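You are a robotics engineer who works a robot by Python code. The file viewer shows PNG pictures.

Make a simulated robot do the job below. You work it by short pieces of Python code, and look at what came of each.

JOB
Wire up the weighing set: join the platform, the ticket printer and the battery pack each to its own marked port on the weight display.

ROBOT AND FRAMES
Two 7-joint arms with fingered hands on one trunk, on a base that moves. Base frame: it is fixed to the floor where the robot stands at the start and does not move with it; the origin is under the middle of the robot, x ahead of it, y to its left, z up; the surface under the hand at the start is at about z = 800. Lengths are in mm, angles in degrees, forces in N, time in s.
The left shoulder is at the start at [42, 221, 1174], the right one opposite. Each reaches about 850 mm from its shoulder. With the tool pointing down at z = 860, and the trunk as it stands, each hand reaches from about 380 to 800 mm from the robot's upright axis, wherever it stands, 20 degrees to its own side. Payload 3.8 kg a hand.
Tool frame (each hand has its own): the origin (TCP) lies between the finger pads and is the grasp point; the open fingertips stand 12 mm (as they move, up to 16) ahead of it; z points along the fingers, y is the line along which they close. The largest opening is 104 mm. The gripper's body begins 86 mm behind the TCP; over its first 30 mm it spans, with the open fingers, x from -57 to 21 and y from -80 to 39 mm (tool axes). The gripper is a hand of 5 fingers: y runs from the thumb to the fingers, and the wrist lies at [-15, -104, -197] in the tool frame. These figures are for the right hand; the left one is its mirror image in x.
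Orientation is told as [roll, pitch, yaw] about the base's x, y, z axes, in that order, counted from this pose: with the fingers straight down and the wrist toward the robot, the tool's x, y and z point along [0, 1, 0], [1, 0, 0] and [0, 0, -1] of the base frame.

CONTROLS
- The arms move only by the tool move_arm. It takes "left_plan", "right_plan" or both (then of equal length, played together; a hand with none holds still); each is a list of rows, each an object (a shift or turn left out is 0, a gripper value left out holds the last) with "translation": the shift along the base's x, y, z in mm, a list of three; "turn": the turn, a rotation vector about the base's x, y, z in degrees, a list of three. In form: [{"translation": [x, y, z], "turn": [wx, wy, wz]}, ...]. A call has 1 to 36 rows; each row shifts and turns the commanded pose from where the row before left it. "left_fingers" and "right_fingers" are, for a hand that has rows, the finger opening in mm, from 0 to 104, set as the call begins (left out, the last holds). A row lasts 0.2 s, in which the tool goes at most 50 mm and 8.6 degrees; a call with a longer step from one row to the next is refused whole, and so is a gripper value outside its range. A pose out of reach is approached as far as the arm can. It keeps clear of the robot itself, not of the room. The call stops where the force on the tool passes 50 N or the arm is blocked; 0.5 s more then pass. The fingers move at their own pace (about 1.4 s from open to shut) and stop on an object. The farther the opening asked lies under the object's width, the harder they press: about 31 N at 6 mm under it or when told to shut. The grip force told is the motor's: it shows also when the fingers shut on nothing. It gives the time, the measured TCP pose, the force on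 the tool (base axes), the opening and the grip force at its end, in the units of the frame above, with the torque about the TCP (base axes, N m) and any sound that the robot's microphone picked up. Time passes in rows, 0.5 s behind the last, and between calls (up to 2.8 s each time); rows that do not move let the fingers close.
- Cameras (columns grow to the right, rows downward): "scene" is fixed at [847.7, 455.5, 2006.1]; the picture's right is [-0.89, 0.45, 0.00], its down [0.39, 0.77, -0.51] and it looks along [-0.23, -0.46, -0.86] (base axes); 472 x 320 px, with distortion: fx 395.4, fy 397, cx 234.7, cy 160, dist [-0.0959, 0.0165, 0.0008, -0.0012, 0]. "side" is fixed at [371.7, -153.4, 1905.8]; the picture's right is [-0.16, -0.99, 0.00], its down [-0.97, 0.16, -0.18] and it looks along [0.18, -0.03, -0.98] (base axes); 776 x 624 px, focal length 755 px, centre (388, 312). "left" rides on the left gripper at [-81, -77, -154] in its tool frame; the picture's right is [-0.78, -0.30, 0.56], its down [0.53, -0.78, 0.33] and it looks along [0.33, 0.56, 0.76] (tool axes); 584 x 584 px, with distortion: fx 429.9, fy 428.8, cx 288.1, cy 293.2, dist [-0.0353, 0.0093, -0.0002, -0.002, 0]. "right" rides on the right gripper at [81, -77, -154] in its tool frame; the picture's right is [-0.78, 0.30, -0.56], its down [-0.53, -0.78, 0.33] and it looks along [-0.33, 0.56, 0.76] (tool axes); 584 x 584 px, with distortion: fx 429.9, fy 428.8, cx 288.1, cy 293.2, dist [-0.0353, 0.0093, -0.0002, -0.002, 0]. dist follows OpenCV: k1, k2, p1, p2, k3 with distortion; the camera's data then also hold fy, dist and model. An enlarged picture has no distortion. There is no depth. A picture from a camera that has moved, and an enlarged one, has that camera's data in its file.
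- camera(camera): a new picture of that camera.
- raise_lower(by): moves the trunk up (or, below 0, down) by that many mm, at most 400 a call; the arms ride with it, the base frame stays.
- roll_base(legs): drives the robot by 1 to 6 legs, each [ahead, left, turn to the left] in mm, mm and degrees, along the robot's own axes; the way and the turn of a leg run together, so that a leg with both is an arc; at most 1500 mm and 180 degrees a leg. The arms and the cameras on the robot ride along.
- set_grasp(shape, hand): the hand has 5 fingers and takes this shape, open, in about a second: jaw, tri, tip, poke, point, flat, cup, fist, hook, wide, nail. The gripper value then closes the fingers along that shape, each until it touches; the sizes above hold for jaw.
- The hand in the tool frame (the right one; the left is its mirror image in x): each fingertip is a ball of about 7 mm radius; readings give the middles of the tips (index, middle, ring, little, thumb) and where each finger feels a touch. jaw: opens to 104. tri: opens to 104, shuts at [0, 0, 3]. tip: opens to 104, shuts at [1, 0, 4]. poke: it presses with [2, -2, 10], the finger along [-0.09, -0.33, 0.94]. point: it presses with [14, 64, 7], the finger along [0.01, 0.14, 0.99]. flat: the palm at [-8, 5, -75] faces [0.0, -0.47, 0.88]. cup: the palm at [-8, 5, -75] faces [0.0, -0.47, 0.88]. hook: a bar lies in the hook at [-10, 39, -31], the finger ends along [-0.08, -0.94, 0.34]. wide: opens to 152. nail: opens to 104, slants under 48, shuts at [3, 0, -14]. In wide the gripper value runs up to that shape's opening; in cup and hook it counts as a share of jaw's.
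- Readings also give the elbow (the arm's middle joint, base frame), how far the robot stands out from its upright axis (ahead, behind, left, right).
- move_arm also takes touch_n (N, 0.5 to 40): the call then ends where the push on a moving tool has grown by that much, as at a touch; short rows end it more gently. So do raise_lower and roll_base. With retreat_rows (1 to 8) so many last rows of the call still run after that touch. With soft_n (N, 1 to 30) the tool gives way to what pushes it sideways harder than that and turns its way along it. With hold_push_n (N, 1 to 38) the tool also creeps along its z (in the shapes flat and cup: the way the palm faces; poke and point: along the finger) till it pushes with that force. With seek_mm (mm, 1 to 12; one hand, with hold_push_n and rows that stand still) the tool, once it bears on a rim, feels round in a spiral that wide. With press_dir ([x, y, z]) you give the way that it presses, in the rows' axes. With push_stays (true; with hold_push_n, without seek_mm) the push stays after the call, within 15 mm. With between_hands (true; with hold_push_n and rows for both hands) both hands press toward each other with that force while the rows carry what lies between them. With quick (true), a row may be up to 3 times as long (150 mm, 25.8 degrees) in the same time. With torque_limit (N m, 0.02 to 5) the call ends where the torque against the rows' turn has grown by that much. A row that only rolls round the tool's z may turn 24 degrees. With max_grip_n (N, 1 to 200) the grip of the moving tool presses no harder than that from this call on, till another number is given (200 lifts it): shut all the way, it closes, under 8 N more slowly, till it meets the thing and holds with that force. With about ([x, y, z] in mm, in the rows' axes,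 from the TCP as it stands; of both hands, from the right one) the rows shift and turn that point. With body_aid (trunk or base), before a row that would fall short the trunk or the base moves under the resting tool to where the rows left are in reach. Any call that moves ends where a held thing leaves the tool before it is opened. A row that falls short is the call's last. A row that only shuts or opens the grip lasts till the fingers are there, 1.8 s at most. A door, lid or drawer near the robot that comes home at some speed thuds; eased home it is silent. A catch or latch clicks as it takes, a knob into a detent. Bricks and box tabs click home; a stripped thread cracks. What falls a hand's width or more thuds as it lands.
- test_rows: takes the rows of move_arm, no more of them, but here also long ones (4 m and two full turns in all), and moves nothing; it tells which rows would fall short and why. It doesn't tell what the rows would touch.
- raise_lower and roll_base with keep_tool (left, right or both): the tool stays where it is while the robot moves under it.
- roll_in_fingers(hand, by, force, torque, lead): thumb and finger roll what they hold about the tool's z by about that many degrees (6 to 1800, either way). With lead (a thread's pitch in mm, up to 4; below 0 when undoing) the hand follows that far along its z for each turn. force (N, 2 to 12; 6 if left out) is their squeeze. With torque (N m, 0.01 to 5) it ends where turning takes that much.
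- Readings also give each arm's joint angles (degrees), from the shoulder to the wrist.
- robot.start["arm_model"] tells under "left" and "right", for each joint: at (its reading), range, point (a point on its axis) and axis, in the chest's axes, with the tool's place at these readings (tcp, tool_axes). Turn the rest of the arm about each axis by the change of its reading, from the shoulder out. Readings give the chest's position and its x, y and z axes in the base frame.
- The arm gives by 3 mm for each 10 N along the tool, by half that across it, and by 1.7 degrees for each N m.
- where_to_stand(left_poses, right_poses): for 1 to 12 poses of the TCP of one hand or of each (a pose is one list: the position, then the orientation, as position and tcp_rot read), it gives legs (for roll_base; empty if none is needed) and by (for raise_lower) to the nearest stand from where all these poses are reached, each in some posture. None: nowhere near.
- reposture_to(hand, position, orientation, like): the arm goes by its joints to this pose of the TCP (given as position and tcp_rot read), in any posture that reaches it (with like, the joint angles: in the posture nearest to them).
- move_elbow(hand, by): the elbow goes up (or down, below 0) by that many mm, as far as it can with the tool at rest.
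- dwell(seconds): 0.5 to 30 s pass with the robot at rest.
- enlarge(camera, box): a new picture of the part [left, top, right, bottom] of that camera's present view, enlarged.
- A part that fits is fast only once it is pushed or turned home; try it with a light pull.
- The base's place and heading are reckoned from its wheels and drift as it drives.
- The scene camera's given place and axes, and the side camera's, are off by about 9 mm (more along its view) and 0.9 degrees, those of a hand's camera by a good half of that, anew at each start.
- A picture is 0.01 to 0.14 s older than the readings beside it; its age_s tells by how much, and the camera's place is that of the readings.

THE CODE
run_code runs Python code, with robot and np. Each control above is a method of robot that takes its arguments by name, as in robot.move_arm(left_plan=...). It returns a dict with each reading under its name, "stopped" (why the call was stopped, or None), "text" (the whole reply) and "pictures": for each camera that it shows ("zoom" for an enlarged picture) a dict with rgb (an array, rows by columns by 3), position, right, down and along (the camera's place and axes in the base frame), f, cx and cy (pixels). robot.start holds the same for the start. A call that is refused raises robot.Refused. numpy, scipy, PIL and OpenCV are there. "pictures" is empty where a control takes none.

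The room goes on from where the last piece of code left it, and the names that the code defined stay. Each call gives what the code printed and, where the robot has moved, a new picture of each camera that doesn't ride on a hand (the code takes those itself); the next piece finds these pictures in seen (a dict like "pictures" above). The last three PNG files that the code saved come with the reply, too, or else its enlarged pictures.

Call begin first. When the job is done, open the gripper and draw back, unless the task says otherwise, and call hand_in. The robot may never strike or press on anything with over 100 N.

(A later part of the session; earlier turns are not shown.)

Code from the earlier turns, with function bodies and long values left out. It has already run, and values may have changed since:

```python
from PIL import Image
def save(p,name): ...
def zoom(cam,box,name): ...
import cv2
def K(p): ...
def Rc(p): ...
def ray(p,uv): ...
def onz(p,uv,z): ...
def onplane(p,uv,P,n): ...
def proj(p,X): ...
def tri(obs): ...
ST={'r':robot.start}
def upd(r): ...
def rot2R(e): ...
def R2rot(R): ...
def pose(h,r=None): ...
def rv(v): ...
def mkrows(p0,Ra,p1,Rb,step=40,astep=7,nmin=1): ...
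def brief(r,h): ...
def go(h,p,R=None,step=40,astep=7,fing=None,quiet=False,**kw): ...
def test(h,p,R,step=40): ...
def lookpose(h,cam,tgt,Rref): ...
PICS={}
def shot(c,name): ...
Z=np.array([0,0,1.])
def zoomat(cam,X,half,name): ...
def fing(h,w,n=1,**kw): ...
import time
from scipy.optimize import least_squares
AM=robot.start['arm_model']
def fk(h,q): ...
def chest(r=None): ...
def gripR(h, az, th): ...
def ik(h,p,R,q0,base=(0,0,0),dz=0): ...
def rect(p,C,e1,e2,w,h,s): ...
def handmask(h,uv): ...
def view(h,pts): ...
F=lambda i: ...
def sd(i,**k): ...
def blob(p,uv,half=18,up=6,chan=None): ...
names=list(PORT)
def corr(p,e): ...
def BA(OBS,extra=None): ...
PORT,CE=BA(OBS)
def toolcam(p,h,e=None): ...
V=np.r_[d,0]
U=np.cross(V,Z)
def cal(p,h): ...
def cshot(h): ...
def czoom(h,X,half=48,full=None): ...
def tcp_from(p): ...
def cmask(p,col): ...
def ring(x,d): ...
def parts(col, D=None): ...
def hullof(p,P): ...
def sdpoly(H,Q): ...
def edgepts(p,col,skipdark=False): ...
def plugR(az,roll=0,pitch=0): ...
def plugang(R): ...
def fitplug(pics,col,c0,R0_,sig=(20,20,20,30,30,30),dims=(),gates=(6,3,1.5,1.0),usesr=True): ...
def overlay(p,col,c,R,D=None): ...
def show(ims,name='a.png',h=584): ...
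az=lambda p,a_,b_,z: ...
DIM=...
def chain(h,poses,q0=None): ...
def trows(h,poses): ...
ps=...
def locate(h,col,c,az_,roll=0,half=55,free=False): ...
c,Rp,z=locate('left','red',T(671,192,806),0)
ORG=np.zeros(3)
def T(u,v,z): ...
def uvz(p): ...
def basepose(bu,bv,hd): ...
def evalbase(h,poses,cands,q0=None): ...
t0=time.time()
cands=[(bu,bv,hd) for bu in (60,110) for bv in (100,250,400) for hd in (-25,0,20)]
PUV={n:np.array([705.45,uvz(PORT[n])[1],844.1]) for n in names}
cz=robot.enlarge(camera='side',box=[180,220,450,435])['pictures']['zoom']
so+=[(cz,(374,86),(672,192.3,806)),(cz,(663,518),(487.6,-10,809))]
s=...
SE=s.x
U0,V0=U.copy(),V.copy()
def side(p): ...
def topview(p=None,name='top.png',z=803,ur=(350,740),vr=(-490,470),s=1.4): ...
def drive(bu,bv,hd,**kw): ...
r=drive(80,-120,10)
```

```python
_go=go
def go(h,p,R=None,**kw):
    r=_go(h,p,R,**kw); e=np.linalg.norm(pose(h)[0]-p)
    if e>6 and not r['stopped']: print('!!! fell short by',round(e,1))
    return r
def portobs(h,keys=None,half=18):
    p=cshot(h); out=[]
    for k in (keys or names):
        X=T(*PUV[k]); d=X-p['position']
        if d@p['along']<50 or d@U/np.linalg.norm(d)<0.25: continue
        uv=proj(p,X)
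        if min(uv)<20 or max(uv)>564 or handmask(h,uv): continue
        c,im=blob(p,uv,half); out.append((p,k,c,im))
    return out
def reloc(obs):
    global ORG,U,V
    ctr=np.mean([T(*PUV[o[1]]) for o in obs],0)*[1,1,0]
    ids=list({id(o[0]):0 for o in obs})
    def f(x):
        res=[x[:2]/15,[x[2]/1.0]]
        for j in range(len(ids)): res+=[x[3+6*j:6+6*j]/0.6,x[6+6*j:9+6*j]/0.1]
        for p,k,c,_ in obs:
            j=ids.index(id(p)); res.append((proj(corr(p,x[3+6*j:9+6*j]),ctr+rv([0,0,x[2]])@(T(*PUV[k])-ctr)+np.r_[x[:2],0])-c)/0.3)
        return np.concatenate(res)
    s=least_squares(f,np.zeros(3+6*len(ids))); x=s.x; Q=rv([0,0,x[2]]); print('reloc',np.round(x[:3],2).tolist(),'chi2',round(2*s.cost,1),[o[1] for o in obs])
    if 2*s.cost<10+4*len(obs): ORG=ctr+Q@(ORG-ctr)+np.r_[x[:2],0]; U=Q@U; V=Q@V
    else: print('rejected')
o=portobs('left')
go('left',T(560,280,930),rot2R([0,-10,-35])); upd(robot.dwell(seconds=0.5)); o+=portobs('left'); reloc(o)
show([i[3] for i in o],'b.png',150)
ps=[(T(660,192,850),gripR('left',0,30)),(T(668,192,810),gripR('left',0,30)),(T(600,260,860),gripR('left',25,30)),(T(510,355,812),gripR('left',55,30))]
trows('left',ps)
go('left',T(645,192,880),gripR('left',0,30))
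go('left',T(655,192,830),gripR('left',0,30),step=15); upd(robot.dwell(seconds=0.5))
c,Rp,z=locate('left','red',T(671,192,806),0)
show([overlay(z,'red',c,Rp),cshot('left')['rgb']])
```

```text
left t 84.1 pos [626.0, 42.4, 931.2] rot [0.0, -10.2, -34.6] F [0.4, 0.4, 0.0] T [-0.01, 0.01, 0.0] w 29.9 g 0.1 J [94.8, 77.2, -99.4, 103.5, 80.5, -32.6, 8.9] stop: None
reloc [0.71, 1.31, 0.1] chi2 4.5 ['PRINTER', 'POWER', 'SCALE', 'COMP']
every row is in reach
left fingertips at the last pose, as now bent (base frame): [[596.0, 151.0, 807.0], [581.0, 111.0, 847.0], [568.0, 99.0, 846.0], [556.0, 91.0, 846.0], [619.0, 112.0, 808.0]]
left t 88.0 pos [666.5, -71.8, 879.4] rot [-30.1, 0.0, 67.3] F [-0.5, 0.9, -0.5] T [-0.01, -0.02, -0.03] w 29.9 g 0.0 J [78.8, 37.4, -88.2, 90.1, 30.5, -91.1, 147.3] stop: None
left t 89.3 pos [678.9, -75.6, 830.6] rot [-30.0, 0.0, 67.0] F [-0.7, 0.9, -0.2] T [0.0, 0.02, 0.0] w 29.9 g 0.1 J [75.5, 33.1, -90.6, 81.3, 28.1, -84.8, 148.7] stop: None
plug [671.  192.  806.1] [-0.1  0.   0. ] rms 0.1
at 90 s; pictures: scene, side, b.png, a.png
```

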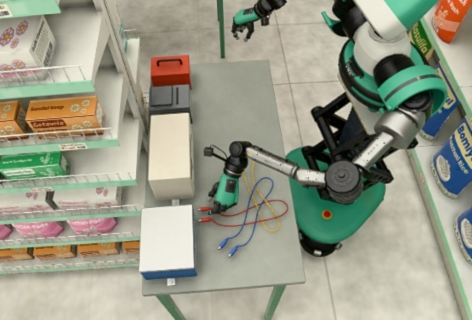

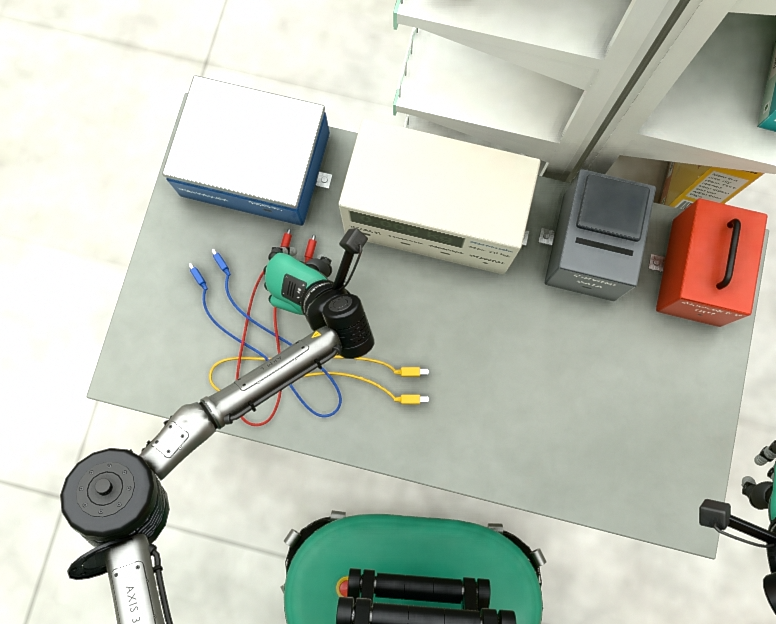

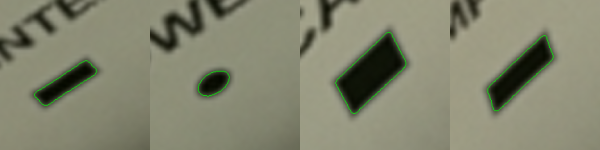

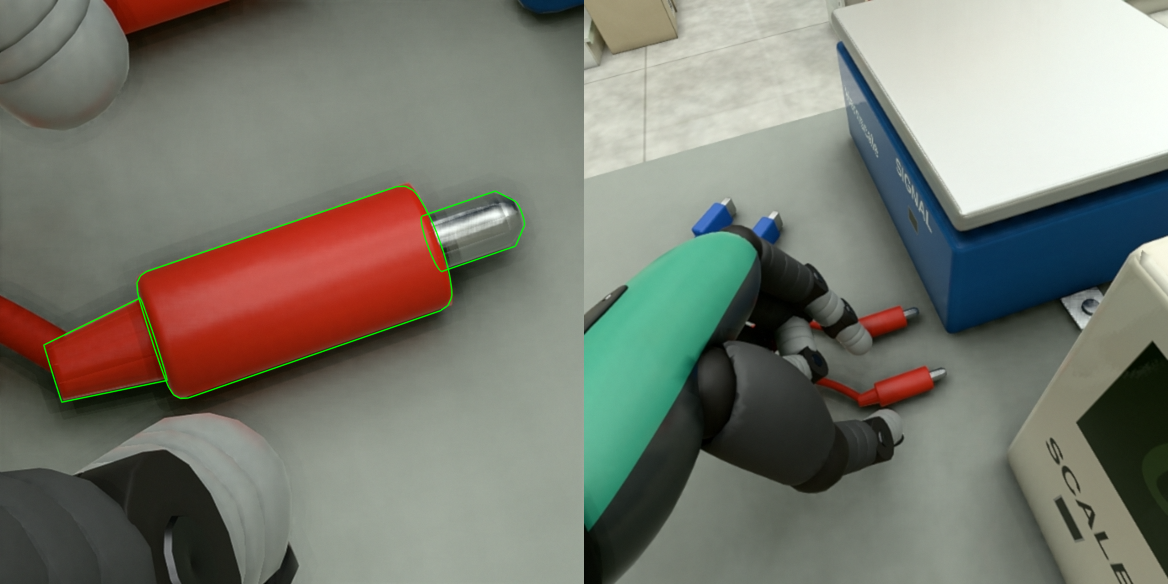

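```python
PIN=np.array([0,-0.7,3.0])
def rel(h,d,n=1,turn=(0,0,0),fingers=None,quiet=False,**kw):
    a={h+'_plan':[{'translation':(np.array(d,float)/n).tolist(),'turn':(np.array(turn,float)/n).tolist()}]*n}
    if fingers is not None: a[h+'_fingers']=fingers
    r=upd(robot.move_arm(**a,**kw))
    if not quiet: brief(r,h)
    return r
def tips(h): 
    p,R=pose(h); t=np.array(ST['r'][h+'_fingertips']); print('tips tool',t[[0,4]].tolist(),'world',uvz(p+R@t[0]),uvz(p+R@t[4]))
R=gripR('left',0,30); tgt=c-3*Rp[:,0]-R@PIN
go('left',np.r_[tgt[:2],822],R,fing=24,step=10)
r=rel('left',[0,0,-16],n=12,touch_n=1.5); tips('left')
rel('left',[0,0,1.0],quiet=True)
r=fing('left',0,max_grip_n=12); brief(r,'left'); tips('left')
z1=czoom('left',c,60)
rel('left',[0,0,25],n=3); tips('left')
z2=czoom('left',c+25*Z,60)
show([z1['rgb'],z2['rgb']])
```

```text
left t 90.7 pos [688.3, -78.1, 821.0] rot [-30.0, -0.1, 67.6] F [-0.4, 0.7, 0.4] T [-0.05, 0.03, -0.03] w 21.0 g 0.1 J [74.9, 30.8, -90.4, 76.7, 27.8, -83.1, 148.3] stop: None
left t 92.9 pos [689.6, -76.6, 812.9] rot [-30.0, 0.0, 67.6] F [1.2, 0.5, -0.4] T [-0.03, 0.0, -0.02] w 23.4 g 0.1 J [74.1, 30.5, -90.4, 75.9, 27.3, -82.3, 148.5] stop: stopped in row 9 (left hand): the force on the tool changed by as much as was asked; the commanded pose now lies on the row's line, as far along as the tool got
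tips tool [[-0.7, 18.1, 4.3], [0.0, -19.3, 3.5]] world [668.5 212.3 809.5] [667.7 174.9 809.9]
left t 94.9 pos [690.7, -78.0, 814.4] rot [-30.0, -0.1, 67.5] F [0.0, -0.1, 1.5] T [-0.02, -0.01, 0.0] w 4.7 g 12.5 J [74.2, 30.4, -90.3, 76.0, 27.3, -82.6, 148.5] stop: None
   left_touch [[0.5, 5.3, 4.3], None, None, None, [0.7, -4.0, 5.0]]
tips tool [[-1.1, 9.5, 4.7], [-0.3, -9.4, 3.1]] world [670.7 202.8 810.9] [669.2 183.9 811.8]
left t 96.0 pos [689.8, -75.9, 828.3] rot [-30.0, -0.1, 67.5] F [0.0, 0.1, 0.9] T [0.01, 0.04, 0.01] w 0.0 g 11.3 J [74.7, 31.4, -89.1, 77.8, 27.5, -84.0, 147.4] stop: stopped in row 3 (left hand): the held thing left the tool; the commanded pose is now the measured one
tips tool [[-1.5, 5.6, 4.7], [-0.2, -5.1, 2.3]] world [669.4 200.5 825. ] [667.1 189.8 826.4]
at 96 s; pictures: scene, side, a.png
```

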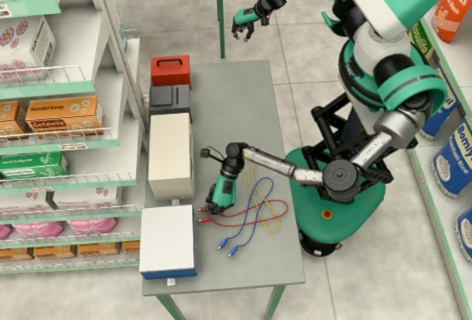

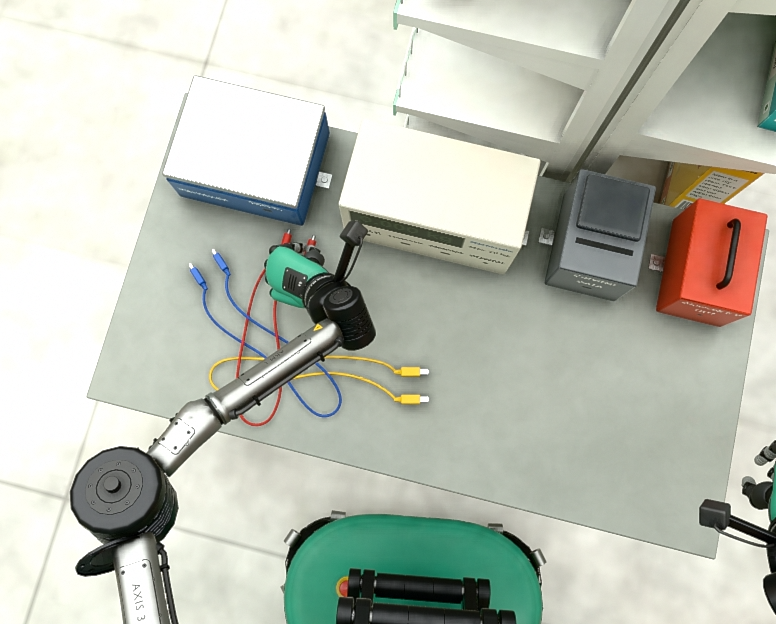

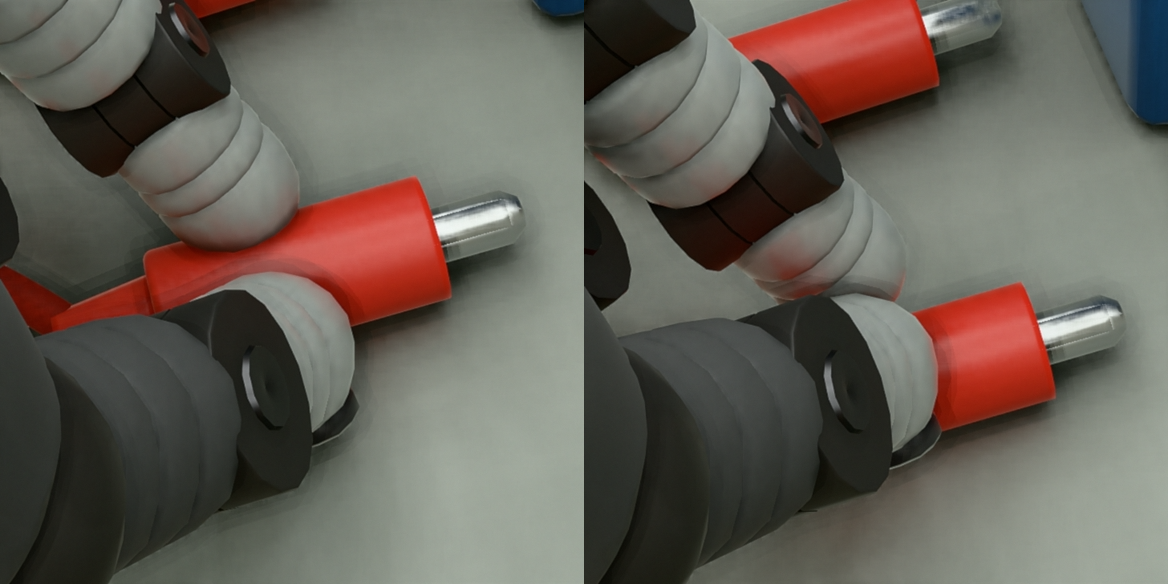

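```python
fing('left',24); upd(robot.dwell(seconds=0.5))
c,Rp,z=locate('left','red',c,0)
tgt=c-3*Rp[:,0]-R@PIN
go('left',np.r_[tgt[:2],818],R,step=10)
r=rel('left',[0,0,-14],n=14,touch_n=3.5); tips('left'); print(r['text'])
show([overlay(z,'red',c,Rp),czoom('left',c,60)['rgb']])
```

```text
plug [672.2 193.  806.1] [-2.7  0.   0. ] rms 0.16
left t 98.5 pos [690.9, -77.5, 816.5] rot [-30.0, -0.1, 67.6] F [-0.4, -0.3, 0.6] T [-0.03, -0.01, 0.01] w 24.5 g 0.1 J [73.8, 30.3, -89.2, 75.9, 26.9, -83.0, 147.7] stop: None
left t 100.7 pos [690.3, -77.9, 812.3] rot [-30.0, 0.0, 67.5] F [-0.3, 0.7, 1.5] T [-0.01, 0.01, -0.03] w 23.1 g 0.0 J [73.3, 30.2, -89.1, 75.6, 26.5, -82.7, 148.0] stop: stopped in row 8 (left hand): the force on the tool changed by as much as was asked; the commanded pose now lies on the row's line, as far along as the tool got
   left_touch [None, None, None, None, [5.4, -20.6, 12.4]]
tips tool [[0.5, 18.1, 4.3], [-1.3, -19.7, 3.3]] world [668.7 211.3 808.3] [669.8 173.5 810.1]
t: 100.7
left_position: [690.3, -77.9, 812.3]
left_tcp_rot: [-30.0, 0.0, 67.5]
left_contact_force: [-0.3, 0.7, 1.5]
left_ft_torque: [-0.01, 0.01, -0.03]
left_grip_width: 23.1
left_grasp_force: 0.0
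left_shape: tip
left_fingertips: [[0.5, 18.1, 4.3], [7.9, -2.9, -47.4], [25.1, -7.1, -56.0], [35.6, -8.0, -62.5], [-1.3, -19.7, 3.3]]
left_touch: [-, -, -, -, [5.4, -20.6, 12.4]]
left_joint angles: [73.3, 30.2, -89.1, 75.6, 26.5, -82.7, 148.0]
left_elbow: [367.1, 129.5, 1070.3]
right_position: [287.5, -597.3, 958.7]
right_tcp_rot: [-0.1, -4.0, -39.6]
right_contact_force: [-1.1, 0.5, -0.4]
right_ft_torque: [0.01, 0.02, 0.01]
right_grip_width: 18.6
right_grasp_force: 0.1
right_shape: tip
right_fingertips: [[-0.3, 14.9, 2.6], [-9.5, -2.7, -46.6], [-25.6, -6.9, -54.9], [-37.3, -8.0, -62.1], [0.5, -15.9, 2.4]]
right_joint angles: [110.2, 109.9, -108.5, 143.7, -134.4, 72.0, -112.9]
right_elbow: [-131.6, -622.0, 1147.8]
left joints allow a turn about the tool's z of: [360.0, -80.0]
trunk travel left (down, up): [-251.0, 205.0]
robot x, y, heading: [12.0, -141.9, -13.0]
stands out: [664.0, 354.0, 410.0, 576.0]
chest position: [12.3, -141.0, 1180.0]
chest axes: [[0.9685, -0.223, -0.1112], [0.2244, 0.9745, 0.0001], [0.1084, -0.0251, 0.9938]]
stopped in row 8 (left hand): the force on the tool changed by as much as was asked; the commanded pose now lies on the row's line, as far along as the tool got
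at 101 s; pictures: scene, side, a.png
```

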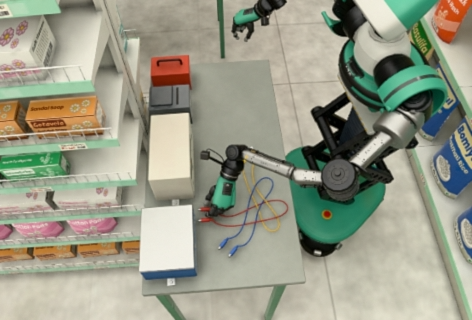

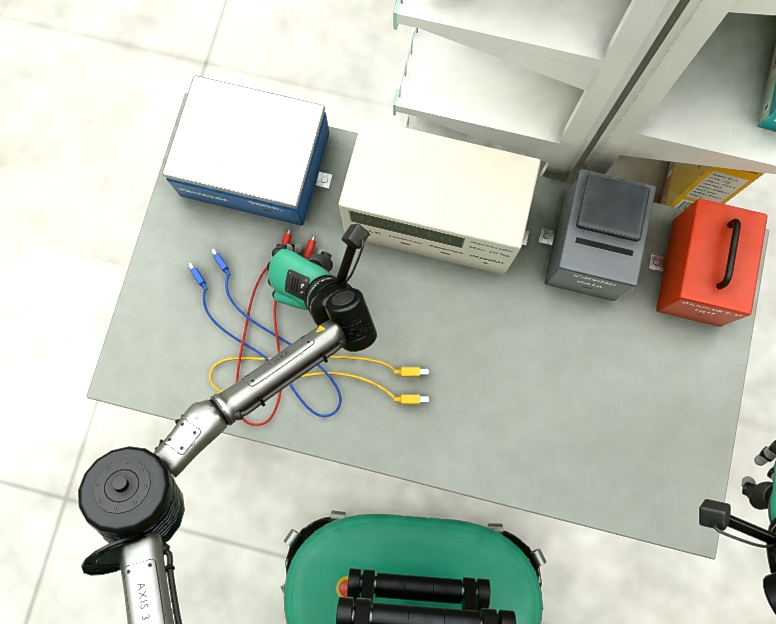

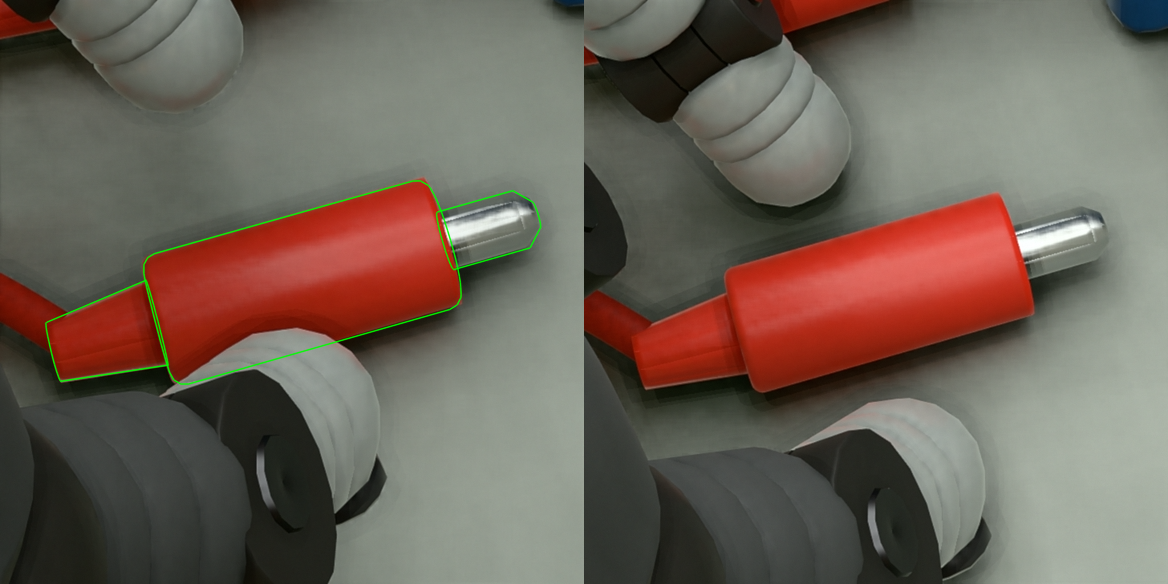

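```python
rel('left',[0,0,40],n=2,quiet=True); rel('left',-25*U,quiet=True)
upd(robot.set_grasp(shape='nail',hand='left')); r=fing('left',24); tips('left')
R=gripR('left',-2.7,25); t=np.array(r['left_fingertips']); PINN=(t[0]+t[4])/2; print(PINN)
tgt=c-3*Rp[:,0]-R@PINN
go('left',tgt+Z*22,R,step=15); upd(robot.dwell(seconds=0.5))
c,Rp,z=locate('left','red',c,-2.7); tgt=c-3*Rp[:,0]-R@PINN
go('left',tgt+Z*10,R,step=10)
r=rel('left',[0,0,-14],n=14,touch_n=3.5); tips('left')
show([overlay(z,'red',c,Rp),czoom('left',c,70)['rgb']])
```

```text
tips tool [[-3.1, 17.5, -14.2], [-1.5, -20.2, -15.2]] world [637.1 212.5 863.5] [635.4 174.8 863.6]
[ -2.3  -1.3 -14.7]
left t 106.7 pos [698.0, -81.6, 815.8] rot [-25.2, 0.5, 64.5] F [-0.7, -0.5, -0.2] T [0.03, 0.01, 0.0] w 24.2 g 0.0 J [74.2, 28.4, -87.6, 71.4, 29.9, -81.5, 139.6] stop: None
plug [672.6 195.8 806.2] [-2.5  0.   0. ] rms 0.14
left t 107.9 pos [697.7, -77.0, 803.7] rot [-24.8, -0.2, 64.4] F [0.0, 0.0, 1.2] T [0.04, -0.01, -0.02] w 24.3 g 0.1 J [73.1, 27.9, -88.0, 69.8, 29.0, -80.6, 139.6] stop: None
   left_touch [[2.1, 35.8, -11.8], None, None, None, None]
left t 109.2 pos [698.0, -77.3, 803.6] rot [-24.6, -0.3, 64.6] F [0.0, -0.9, 1.1] T [0.06, -0.02, 0.01] w 25.3 g 0.1 J [73.1, 27.7, -87.9, 69.5, 28.9, -80.6, 139.5] stop: stopped in row 4 (left hand): the force on the tool changed by as much as was asked; the commanded pose now lies on the row's line, as far along as the tool got
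   left_touch [[2.7, 35.8, -13.1], None, None, None, None]
tips tool [[-2.2, 20.5, -14.0], [-1.5, -20.2, -15.2]] world [671.  217.3 817.4] [667.9 176.7 817.9]
at 109 s; pictures: scene, side, a.png
```

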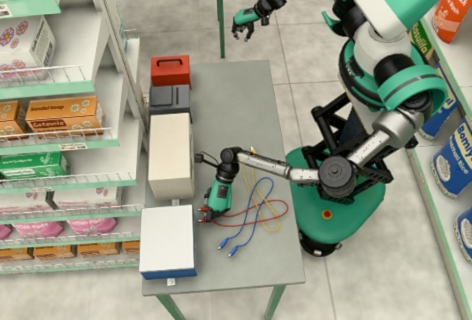

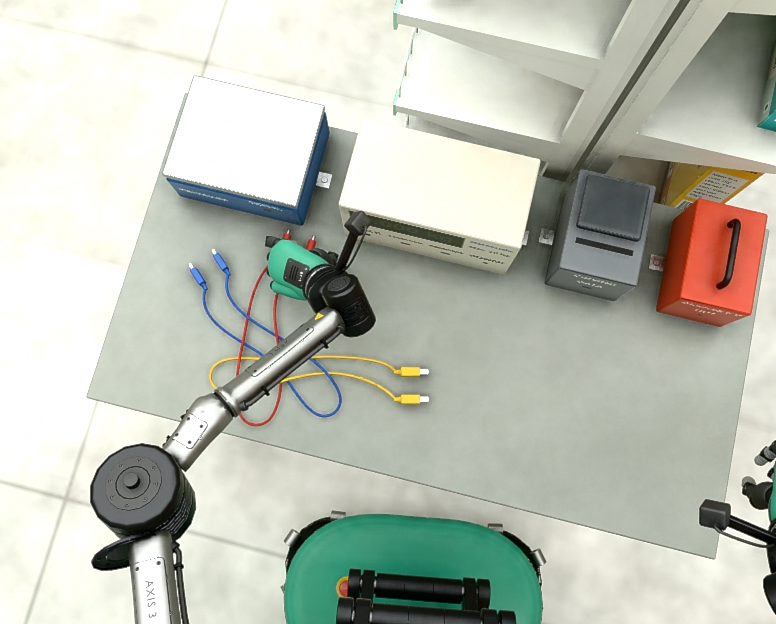

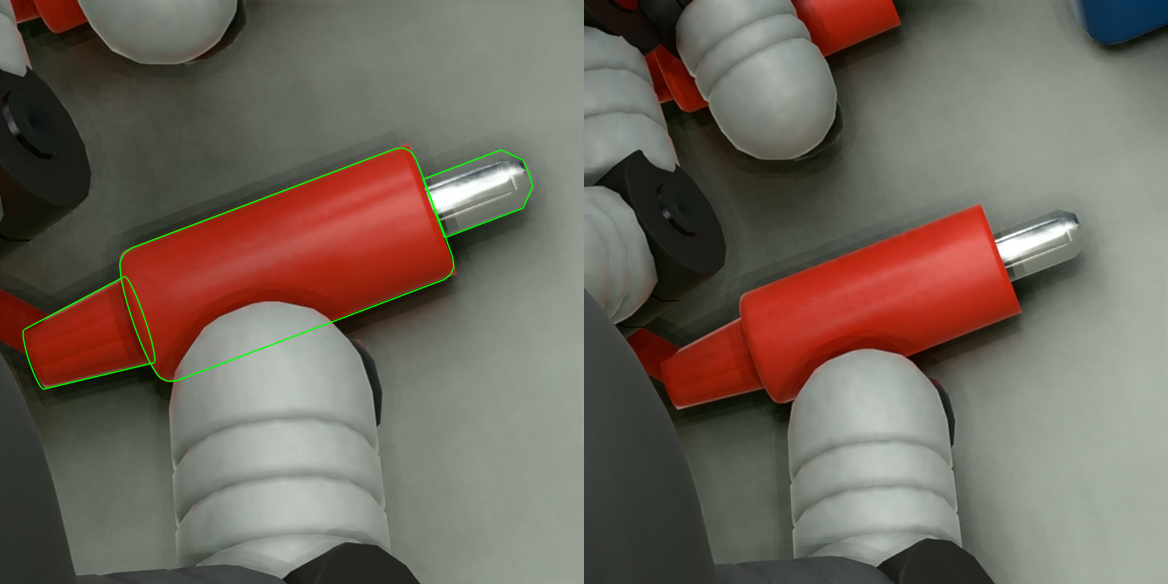

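```python
rel('left',-8*V,n=2,quiet=True)
r=rel('left',[0,0,-12],n=12,touch_n=3.5); tips('left'); z1=czoom('left',c,70)
show([z1['rgb']])
```

```text
left t 113.2 pos [693.0, -83.8, 793.6] rot [-24.7, 0.0, 64.6] F [-0.7, 0.2, 2.3] T [-0.05, 0.0, 0.0] w 23.8 g 0.0 J [72.1, 26.5, -87.6, 68.6, 28.2, -80.5, 140.2] stop: stopped in row 12 (left hand): the force on the tool changed by as much as was asked; the commanded pose now lies on the row's line, as far along as the tool got
   left_touch [None, None, None, None, [1.6, -22.2, -7.0]]
tips tool [[-2.2, 19.3, -14.2], [-2.2, -18.7, -15.5]] world [668.8 208.3 807.4] [666.4 170.4 808.6]
at 113 s; pictures: scene, side, a.png
```

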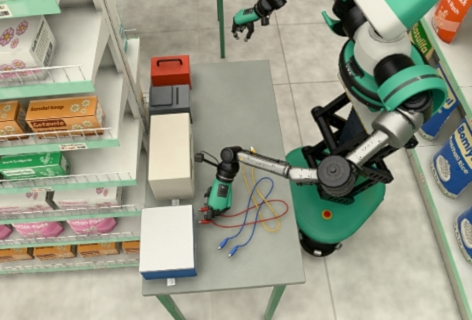

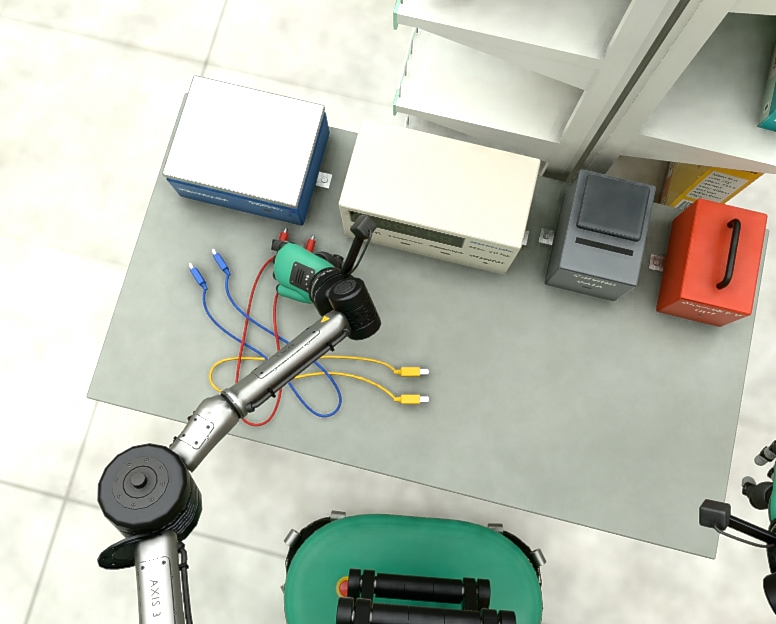

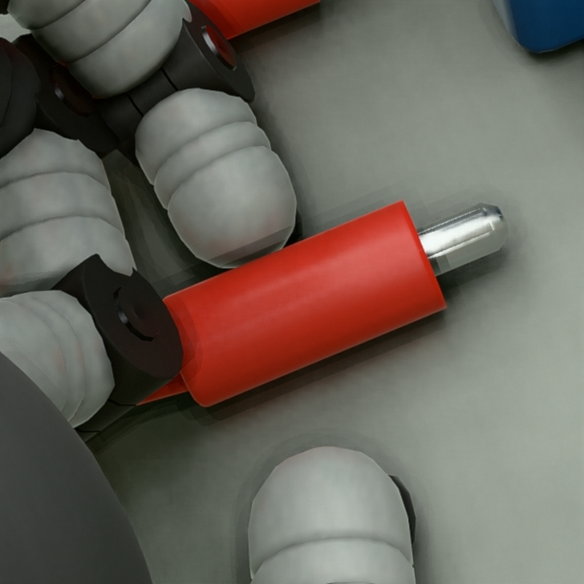

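```python
r=rel('left',[0,0,0],n=6,fingers=0,max_grip_n=6,hold_push_n=2,press_dir=[0,0,-1]); tips('left')
def pinchpt(h):
    p,R=pose(h); t=np.array(ST['r'][h+'_fingertips']); return p+R@(t[0]+t[4])/2
z1=czoom('left',pinchpt('left'),75)
rel('left',[0,0,24],n=3); tips('left')
z2=czoom('left',pinchpt('left'),75)
show([z1['rgb'],z2['rgb']])
```

```text
left t 115.7 pos [693.2, -83.9, 793.1] rot [-24.8, -0.2, 64.7] F [0.0, 0.5, 2.6] T [0.0, 0.01, 0.0] w 7.4 g 5.9 J [72.0, 26.4, -87.7, 68.5, 28.1, -80.5, 140.2] stop: None
   left_touch [[-2.8, 4.9, -12.7], None, None, None, [-2.6, -7.7, -13.5]]
tips tool [[-4.4, 9.1, -14.2], [-2.8, -13.4, -14.6]] world [670.4 197.9 807.9] [667.8 175.5 807.5]
left t 116.7 pos [693.8, -84.1, 816.2] rot [-24.7, -0.2, 64.6] F [-0.1, -0.8, -0.2] T [-0.01, 0.01, -0.01] w 5.8 g 3.0 J [73.4, 27.9, -86.3, 71.8, 28.8, -83.2, 139.0] stop: None
   left_touch [[-2.6, 3.9, -13.0], None, None, None, [-2.9, -7.1, -12.6]]
tips tool [[-3.1, 9.4, -12.9], [-2.8, -13.4, -14.6]] world [670.5 198.3 829.2] [668.4 175.6 830.6]
at 117 s; pictures: scene, side, a.png
```

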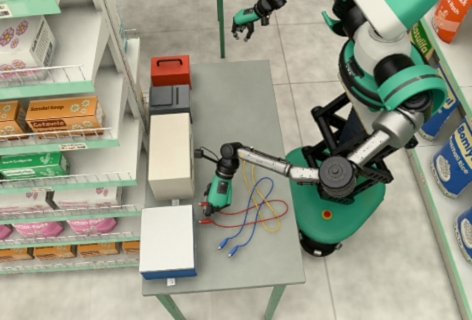

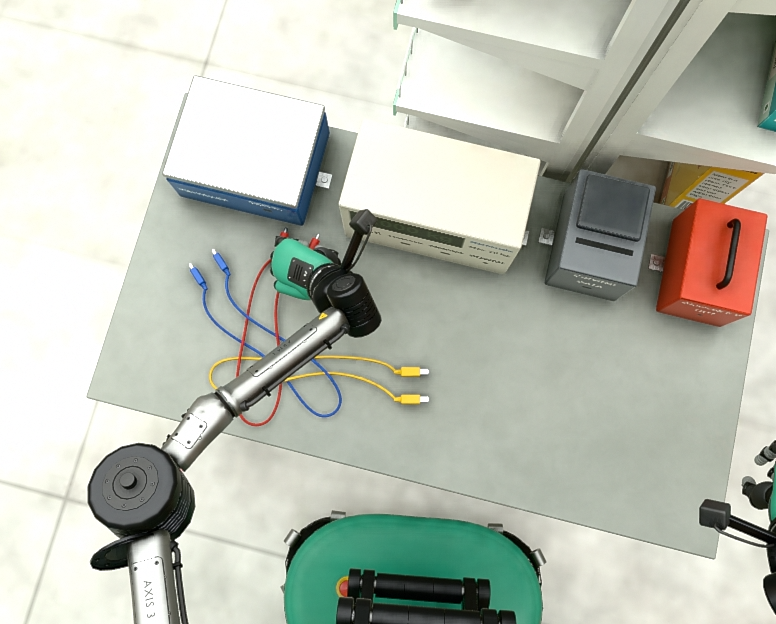

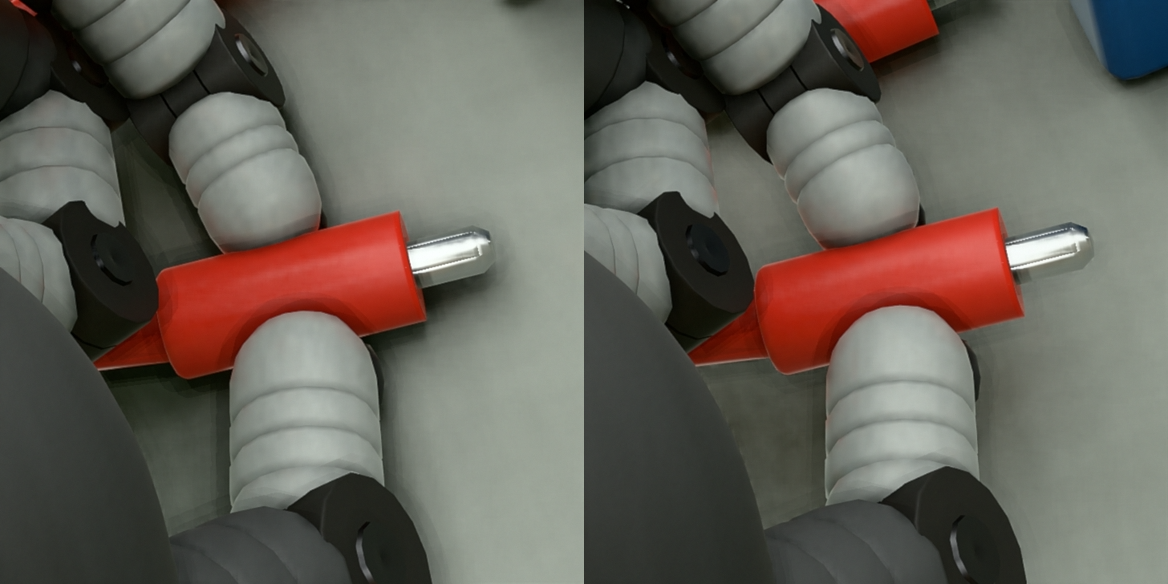

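```python
r=rel('left',[0,0,0],n=3,fingers=0,max_grip_n=10); tips('left')
def inhand(h,col,R0_,c0=None,half=75,sig=(4,4,2,15,25,25),extra=()):
    z=czoom(h,pinchpt(h),half); f=fitplug([z,*extra],col,pinchpt(h) if c0 is None else c0,R0_,sig=sig)
    print('held',uvz(f[0]),plugang(f[1]),'rms',round(f[3],2),'pinch',uvz(pinchpt(h))); return f[0],f[1],z
ch,Rh,z1=inhand('left','red',plugR(-10))
PN={'left':np.array([-2.7,-1.5,-14.3]),'right':np.array([2.7,-1.5,-14.3])}
def gop(h,P,R,**kw): return go(h,P-R@PN[h],R,**kw)
gop('left',T(640,235,860),gripR('left',10,25),step=20)
gop('left',T(580,315,855),gripR('left',40,25),step=20)
gop('left',T(520,345,835),gripR('left',55,25),step=20)
show([overlay(z1,'red',ch,Rh),cshot('left')['rgb']])
```

```text
left t 117.4 pos [693.8, -84.4, 816.5] rot [-24.7, -0.1, 64.6] F [-0.7, 0.3, 0.3] T [0.06, 0.0, -0.02] w 5.8 g 4.5 J [73.4, 27.9, -86.3, 71.8, 28.9, -83.2, 139.0] stop: None
   left_touch [[-2.7, 3.7, -13.3], None, None, None, [-4.1, -8.7, -13.1]]
tips tool [[-4.1, 9.1, -12.6], [-2.8, -13.4, -14.6]] world [671.6 197.7 829.7] [668.5 175.3 830.9]
held [670.5 188.  827.1] [-11.6  -2.3   2. ] rms 0.21 pinch [670.1 186.5 830.3]
left t 118.7 pos [683.8, -27.6, 844.4] rot [-24.8, -0.1, 77.1] F [0.7, 0.7, -0.8] T [-0.01, -0.01, 0.0] w 5.8 g 4.6 J [74.9, 33.8, -84.2, 77.3, 32.1, -92.9, 145.3] stop: None
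   left_touch [[-2.8, 4.5, -12.6], None, None, None, [-3.7, -7.9, -13.1]]
left t 120.3 pos [661.3, 69.7, 842.1] rot [-25.2, 0.3, 107.3] F [0.0, 0.6, -0.1] T [0.0, -0.03, 0.04] w 5.8 g 4.5 J [72.3, 36.7, -79.1, 71.9, 37.2, -105.9, 161.6] stop: None
   left_touch [[-2.7, 5.1, -12.7], None, None, None, [-3.4, -7.8, -12.7]]
left t 121.6 pos [616.2, 122.3, 822.4] rot [-24.8, -0.2, 122.6] F [1.0, -0.5, -0.4] T [0.02, 0.01, 0.01] w 5.8 g 4.6 J [66.7, 41.9, -74.7, 74.9, 40.5, -112.2, 172.6] stop: None
   left_touch [[-2.8, 4.0, -12.4], None, None, None, [-2.7, -8.2, -13.1]]
at 122 s; pictures: scene, side, a.png
```

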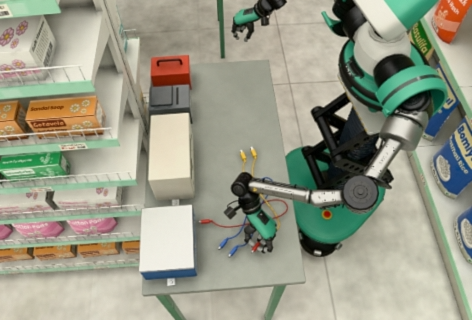

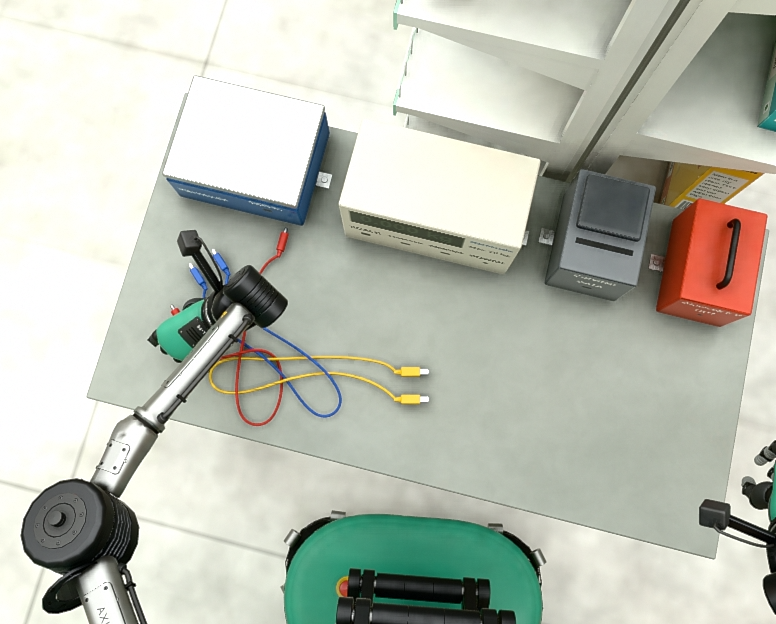

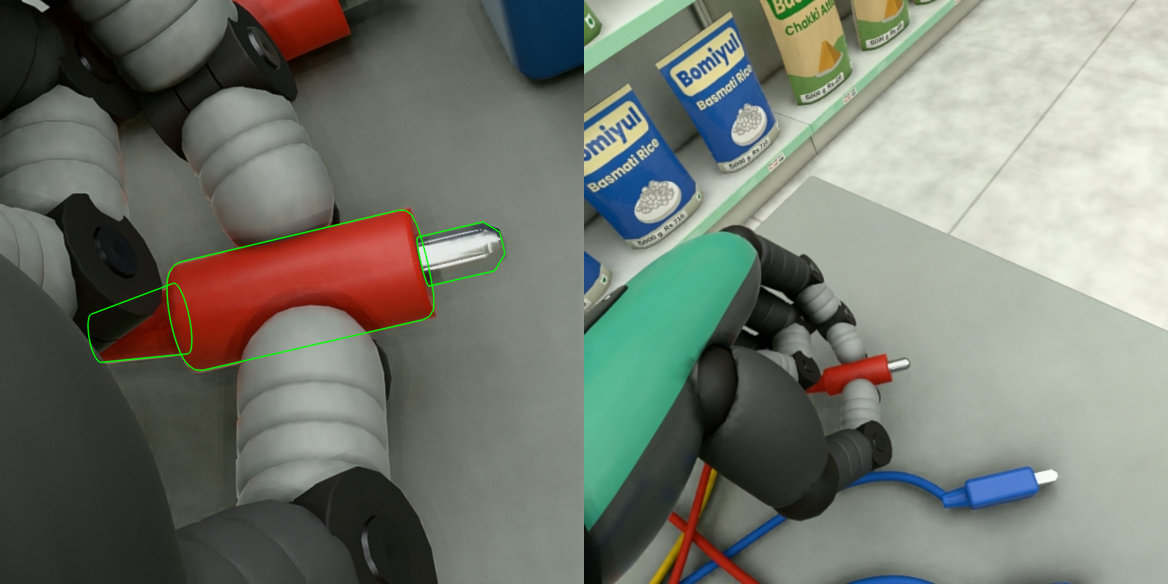

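```python
def setdown(h,w=24,up=60):
    P=pinchpt(h); d=P[2]-815
    if d>0: rel(h,[0,0,-d],n=max(1,int(d/10)+1),quiet=True)
    r=rel(h,[0,0,-12],n=10,touch_n=2.5,quiet=True); print('down at',uvz(pinchpt(h)),r['stopped'] is not None)
    rel(h,[0,0,0.8],quiet=True); fing(h,w); rel(h,[0,0,up],n=4,quiet=True)
gop('left',T(512,350,825),gripR('left',52,25),step=20,quiet=True)
setdown('left',up=90)
gop('left',T(590,420,930),gripR('left',-50,0))
topview(ur=(350,720),vr=(-150,470),s=2.2)
```

```text
down at [512.3 350.6 808. ] True
left t 131.7 pos [709.3, 161.5, 914.1] rot [-0.1, 0.2, 17.2] F [0.6, 0.0, 0.0] T [-0.02, -0.03, 0.01] w 24.0 g 0.0 J [86.0, 64.2, -86.2, 79.6, 56.9, -59.7, 55.3] stop: None
at 132 s; pictures: scene, side, top.png
```

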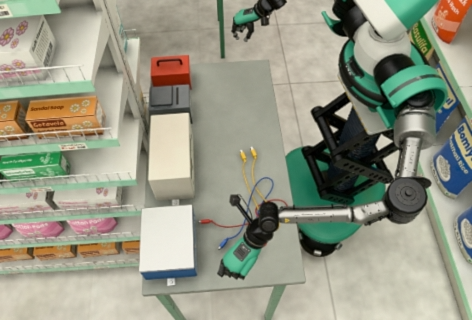

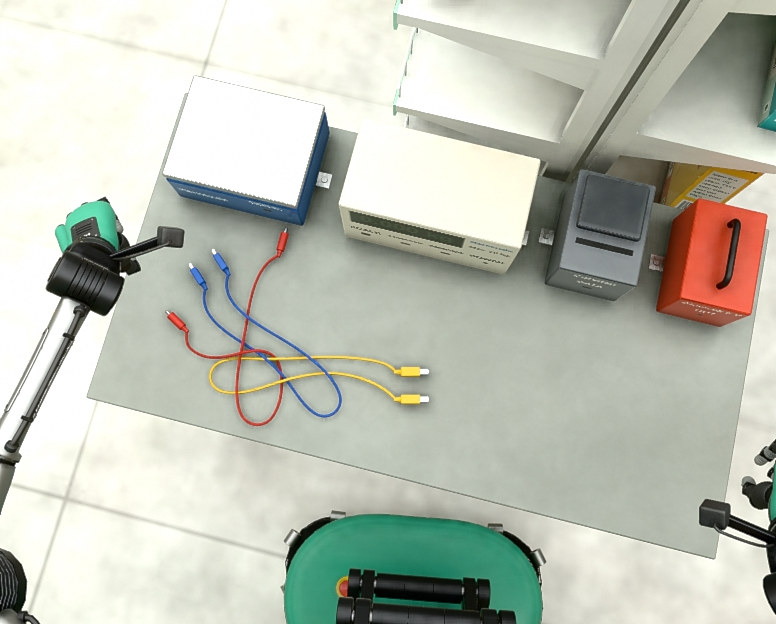

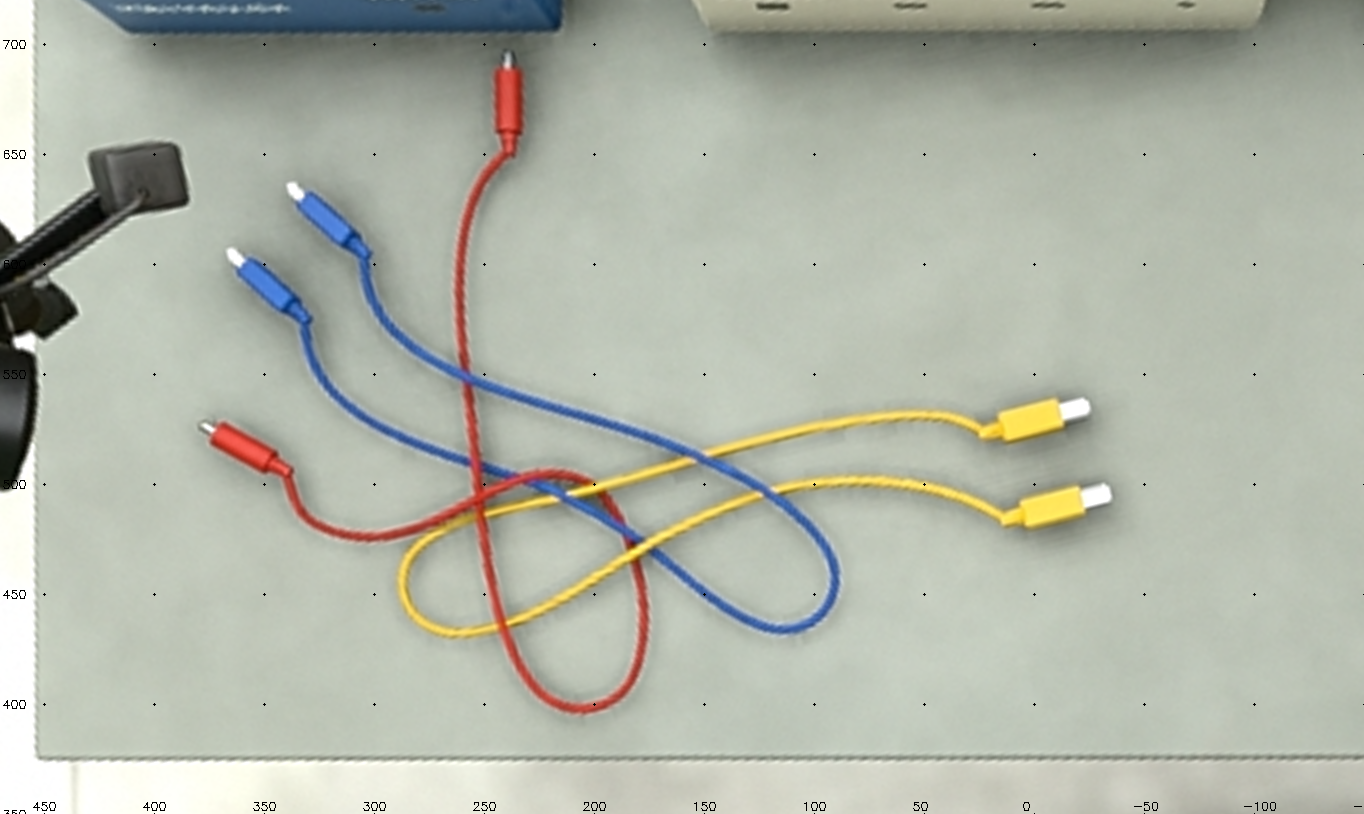

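```python
upd(robot.set_grasp(shape='tip',hand='left')); fing('left',22)
PT={'left':np.array([0,-0.7,3.3]),'right':np.array([0,-0.7,3.3])}
def pv(h): return PN[h] if ST['r'][h+'_shape']=='nail' else PT[h]
def gop(h,P,R,**kw): return go(h,P-R@pv(h),R,**kw)
R=gripR('left',47,10)
trows('left',[(T(615,315,850),R),(T(617,316,814),R),(T(560,200,920),gripR('left',0,10)),(T(470,0,900),gripR('left',-60,10)),(T(425,-160,815),gripR('left',-90,10))])
gop('left',T(605,303,890),R)
gop('left',T(608,306,840),R,step=15); upd(robot.dwell(seconds=0.5))
c,Rp,z=locate('left','blue',T(619,318,808),47,90)
show([overlay(z,'blue',c,Rp),cshot('left')['rgb']])
```

```text
every row is in reach
left fingertips at the last pose, as now bent (base frame): [[347.0, -317.0, 812.0], [333.0, -293.0, 860.0], [337.0, -276.0, 865.0], [341.0, -263.0, 869.0], [313.0, -303.0, 812.0]]
left t 138.4 pos [672.5, 49.2, 892.9] rot [-9.8, -0.1, 114.7] F [0.1, -0.2, -1.3] T [0.0, 0.0, -0.01] w 21.0 g 0.0 J [84.0, 24.2, -81.2, 46.1, 51.9, -112.1, 148.3] stop: None
left t 139.5 pos [680.9, 50.8, 844.6] rot [-10.0, 0.3, 114.1] F [0.1, 0.6, 0.4] T [0.04, -0.04, -0.02] w 21.0 g 0.1 J [80.3, 19.5, -81.5, 36.9, 49.8, -105.1, 146.5] stop: None
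plug [618.7 317.6 808.5] [47.3 90.   0. ] rms 0.11
at 140 s; pictures: scene, side, a.png
```

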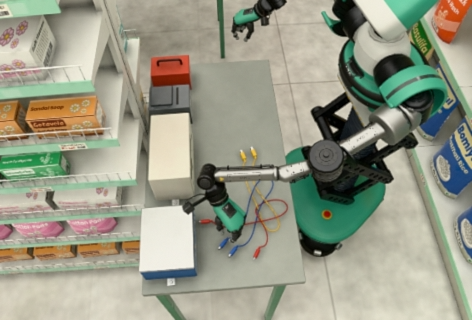

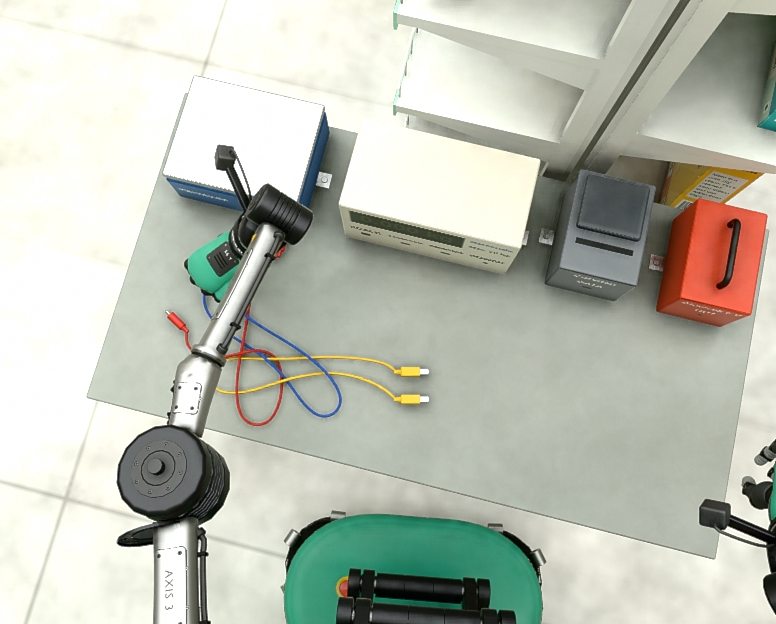

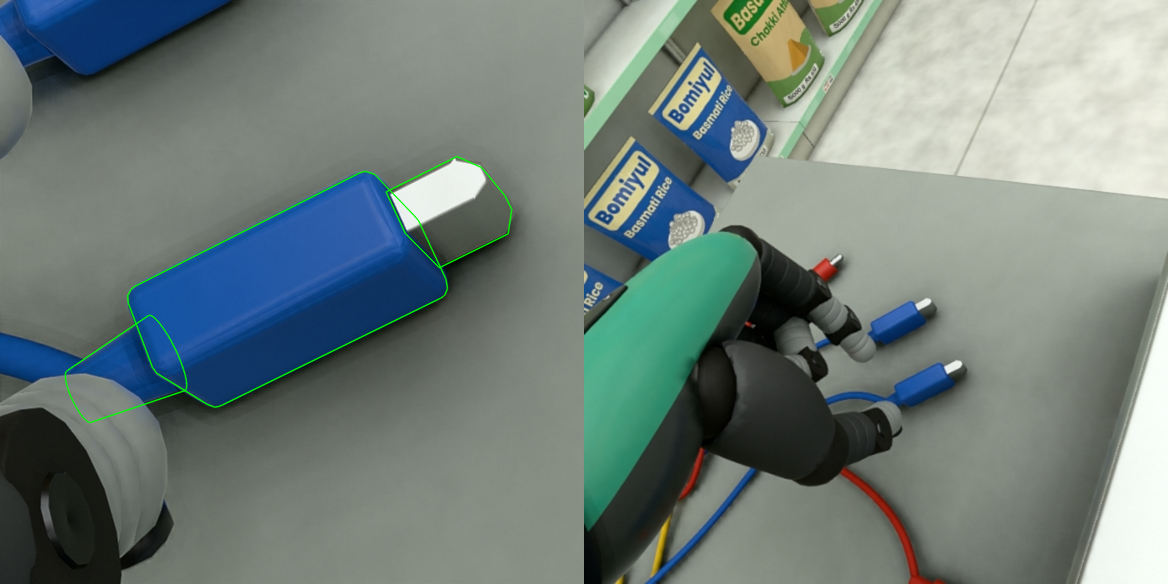

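```python
gop('left',c-2*Rp[:,0]+Z*12,R,step=10,quiet=True)
r=rel('left',[0,0,-14],n=12,touch_n=2.5); tips('left')
rel('left',[0,0,1.0],quiet=True)
r=rel('left',[0,0,0],n=5,fingers=0,max_grip_n=15); tips('left')
r=rel('left',[0,0,30],n=4); tips('left')
ch,Rh,z1=inhand('left','blue',Rp,c0=c+Z*30,sig=(3,3,2,15,15,15))
show([overlay(z1,'blue',ch,Rh)])
```

```text
left t 143.7 pos [687.7, 54.0, 812.4] rot [-10.1, 0.0, 114.5] F [-0.6, -0.2, 0.3] T [0.01, -0.02, 0.0] w 21.0 g 0.1 J [79.2, 6.6, -78.5, 11.4, 44.5, -95.1, 138.4] stop: None
tips tool [[-0.6, 18.1, 4.3], [0.1, -18.8, 3.3]] world [601.5 327.3 808.3] [628.  301.6 809.1]
left t 146.4 pos [688.5, 53.5, 812.9] rot [-10.0, -0.1, 114.6] F [0.3, -0.3, -0.3] T [0.0, 0.0, -0.01] w 3.9 g 15.3 J [78.6, 8.6, -76.1, 15.4, 42.3, -96.8, 139.5] stop: None
   left_touch [[-2.2, 3.7, 3.2], None, None, None, [-2.0, -6.0, 3.4]]
tips tool [[-0.9, 8.2, 3.7], [-3.0, -10.7, 3.1]] world [609.8 320.5 809.4] [625.  309.1 810.3]
left t 147.8 pos [687.8, 53.3, 843.7] rot [-10.1, 0.0, 114.5] F [0.0, -0.3, -0.8] T [-0.01, 0.01, -0.02] w 4.6 g 14.4 J [79.2, 15.9, -74.8, 29.8, 42.5, -104.1, 142.6] stop: None
   left_touch [[-0.6, 4.7, 3.6], None, None, None, [-0.6, -6.2, 3.5]]
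tips tool [[-0.9, 8.2, 3.7], [-0.5, -10.9, 3.9]] world [609.3 320.1 840.2] [623.  306.8 839.9]
held [617.8 317.8 838.4] [49.7 86.3  1.4] rms 0.12 pinch [616.2 313.5 840.1]
at 148 s; pictures: scene, side, a.png
```

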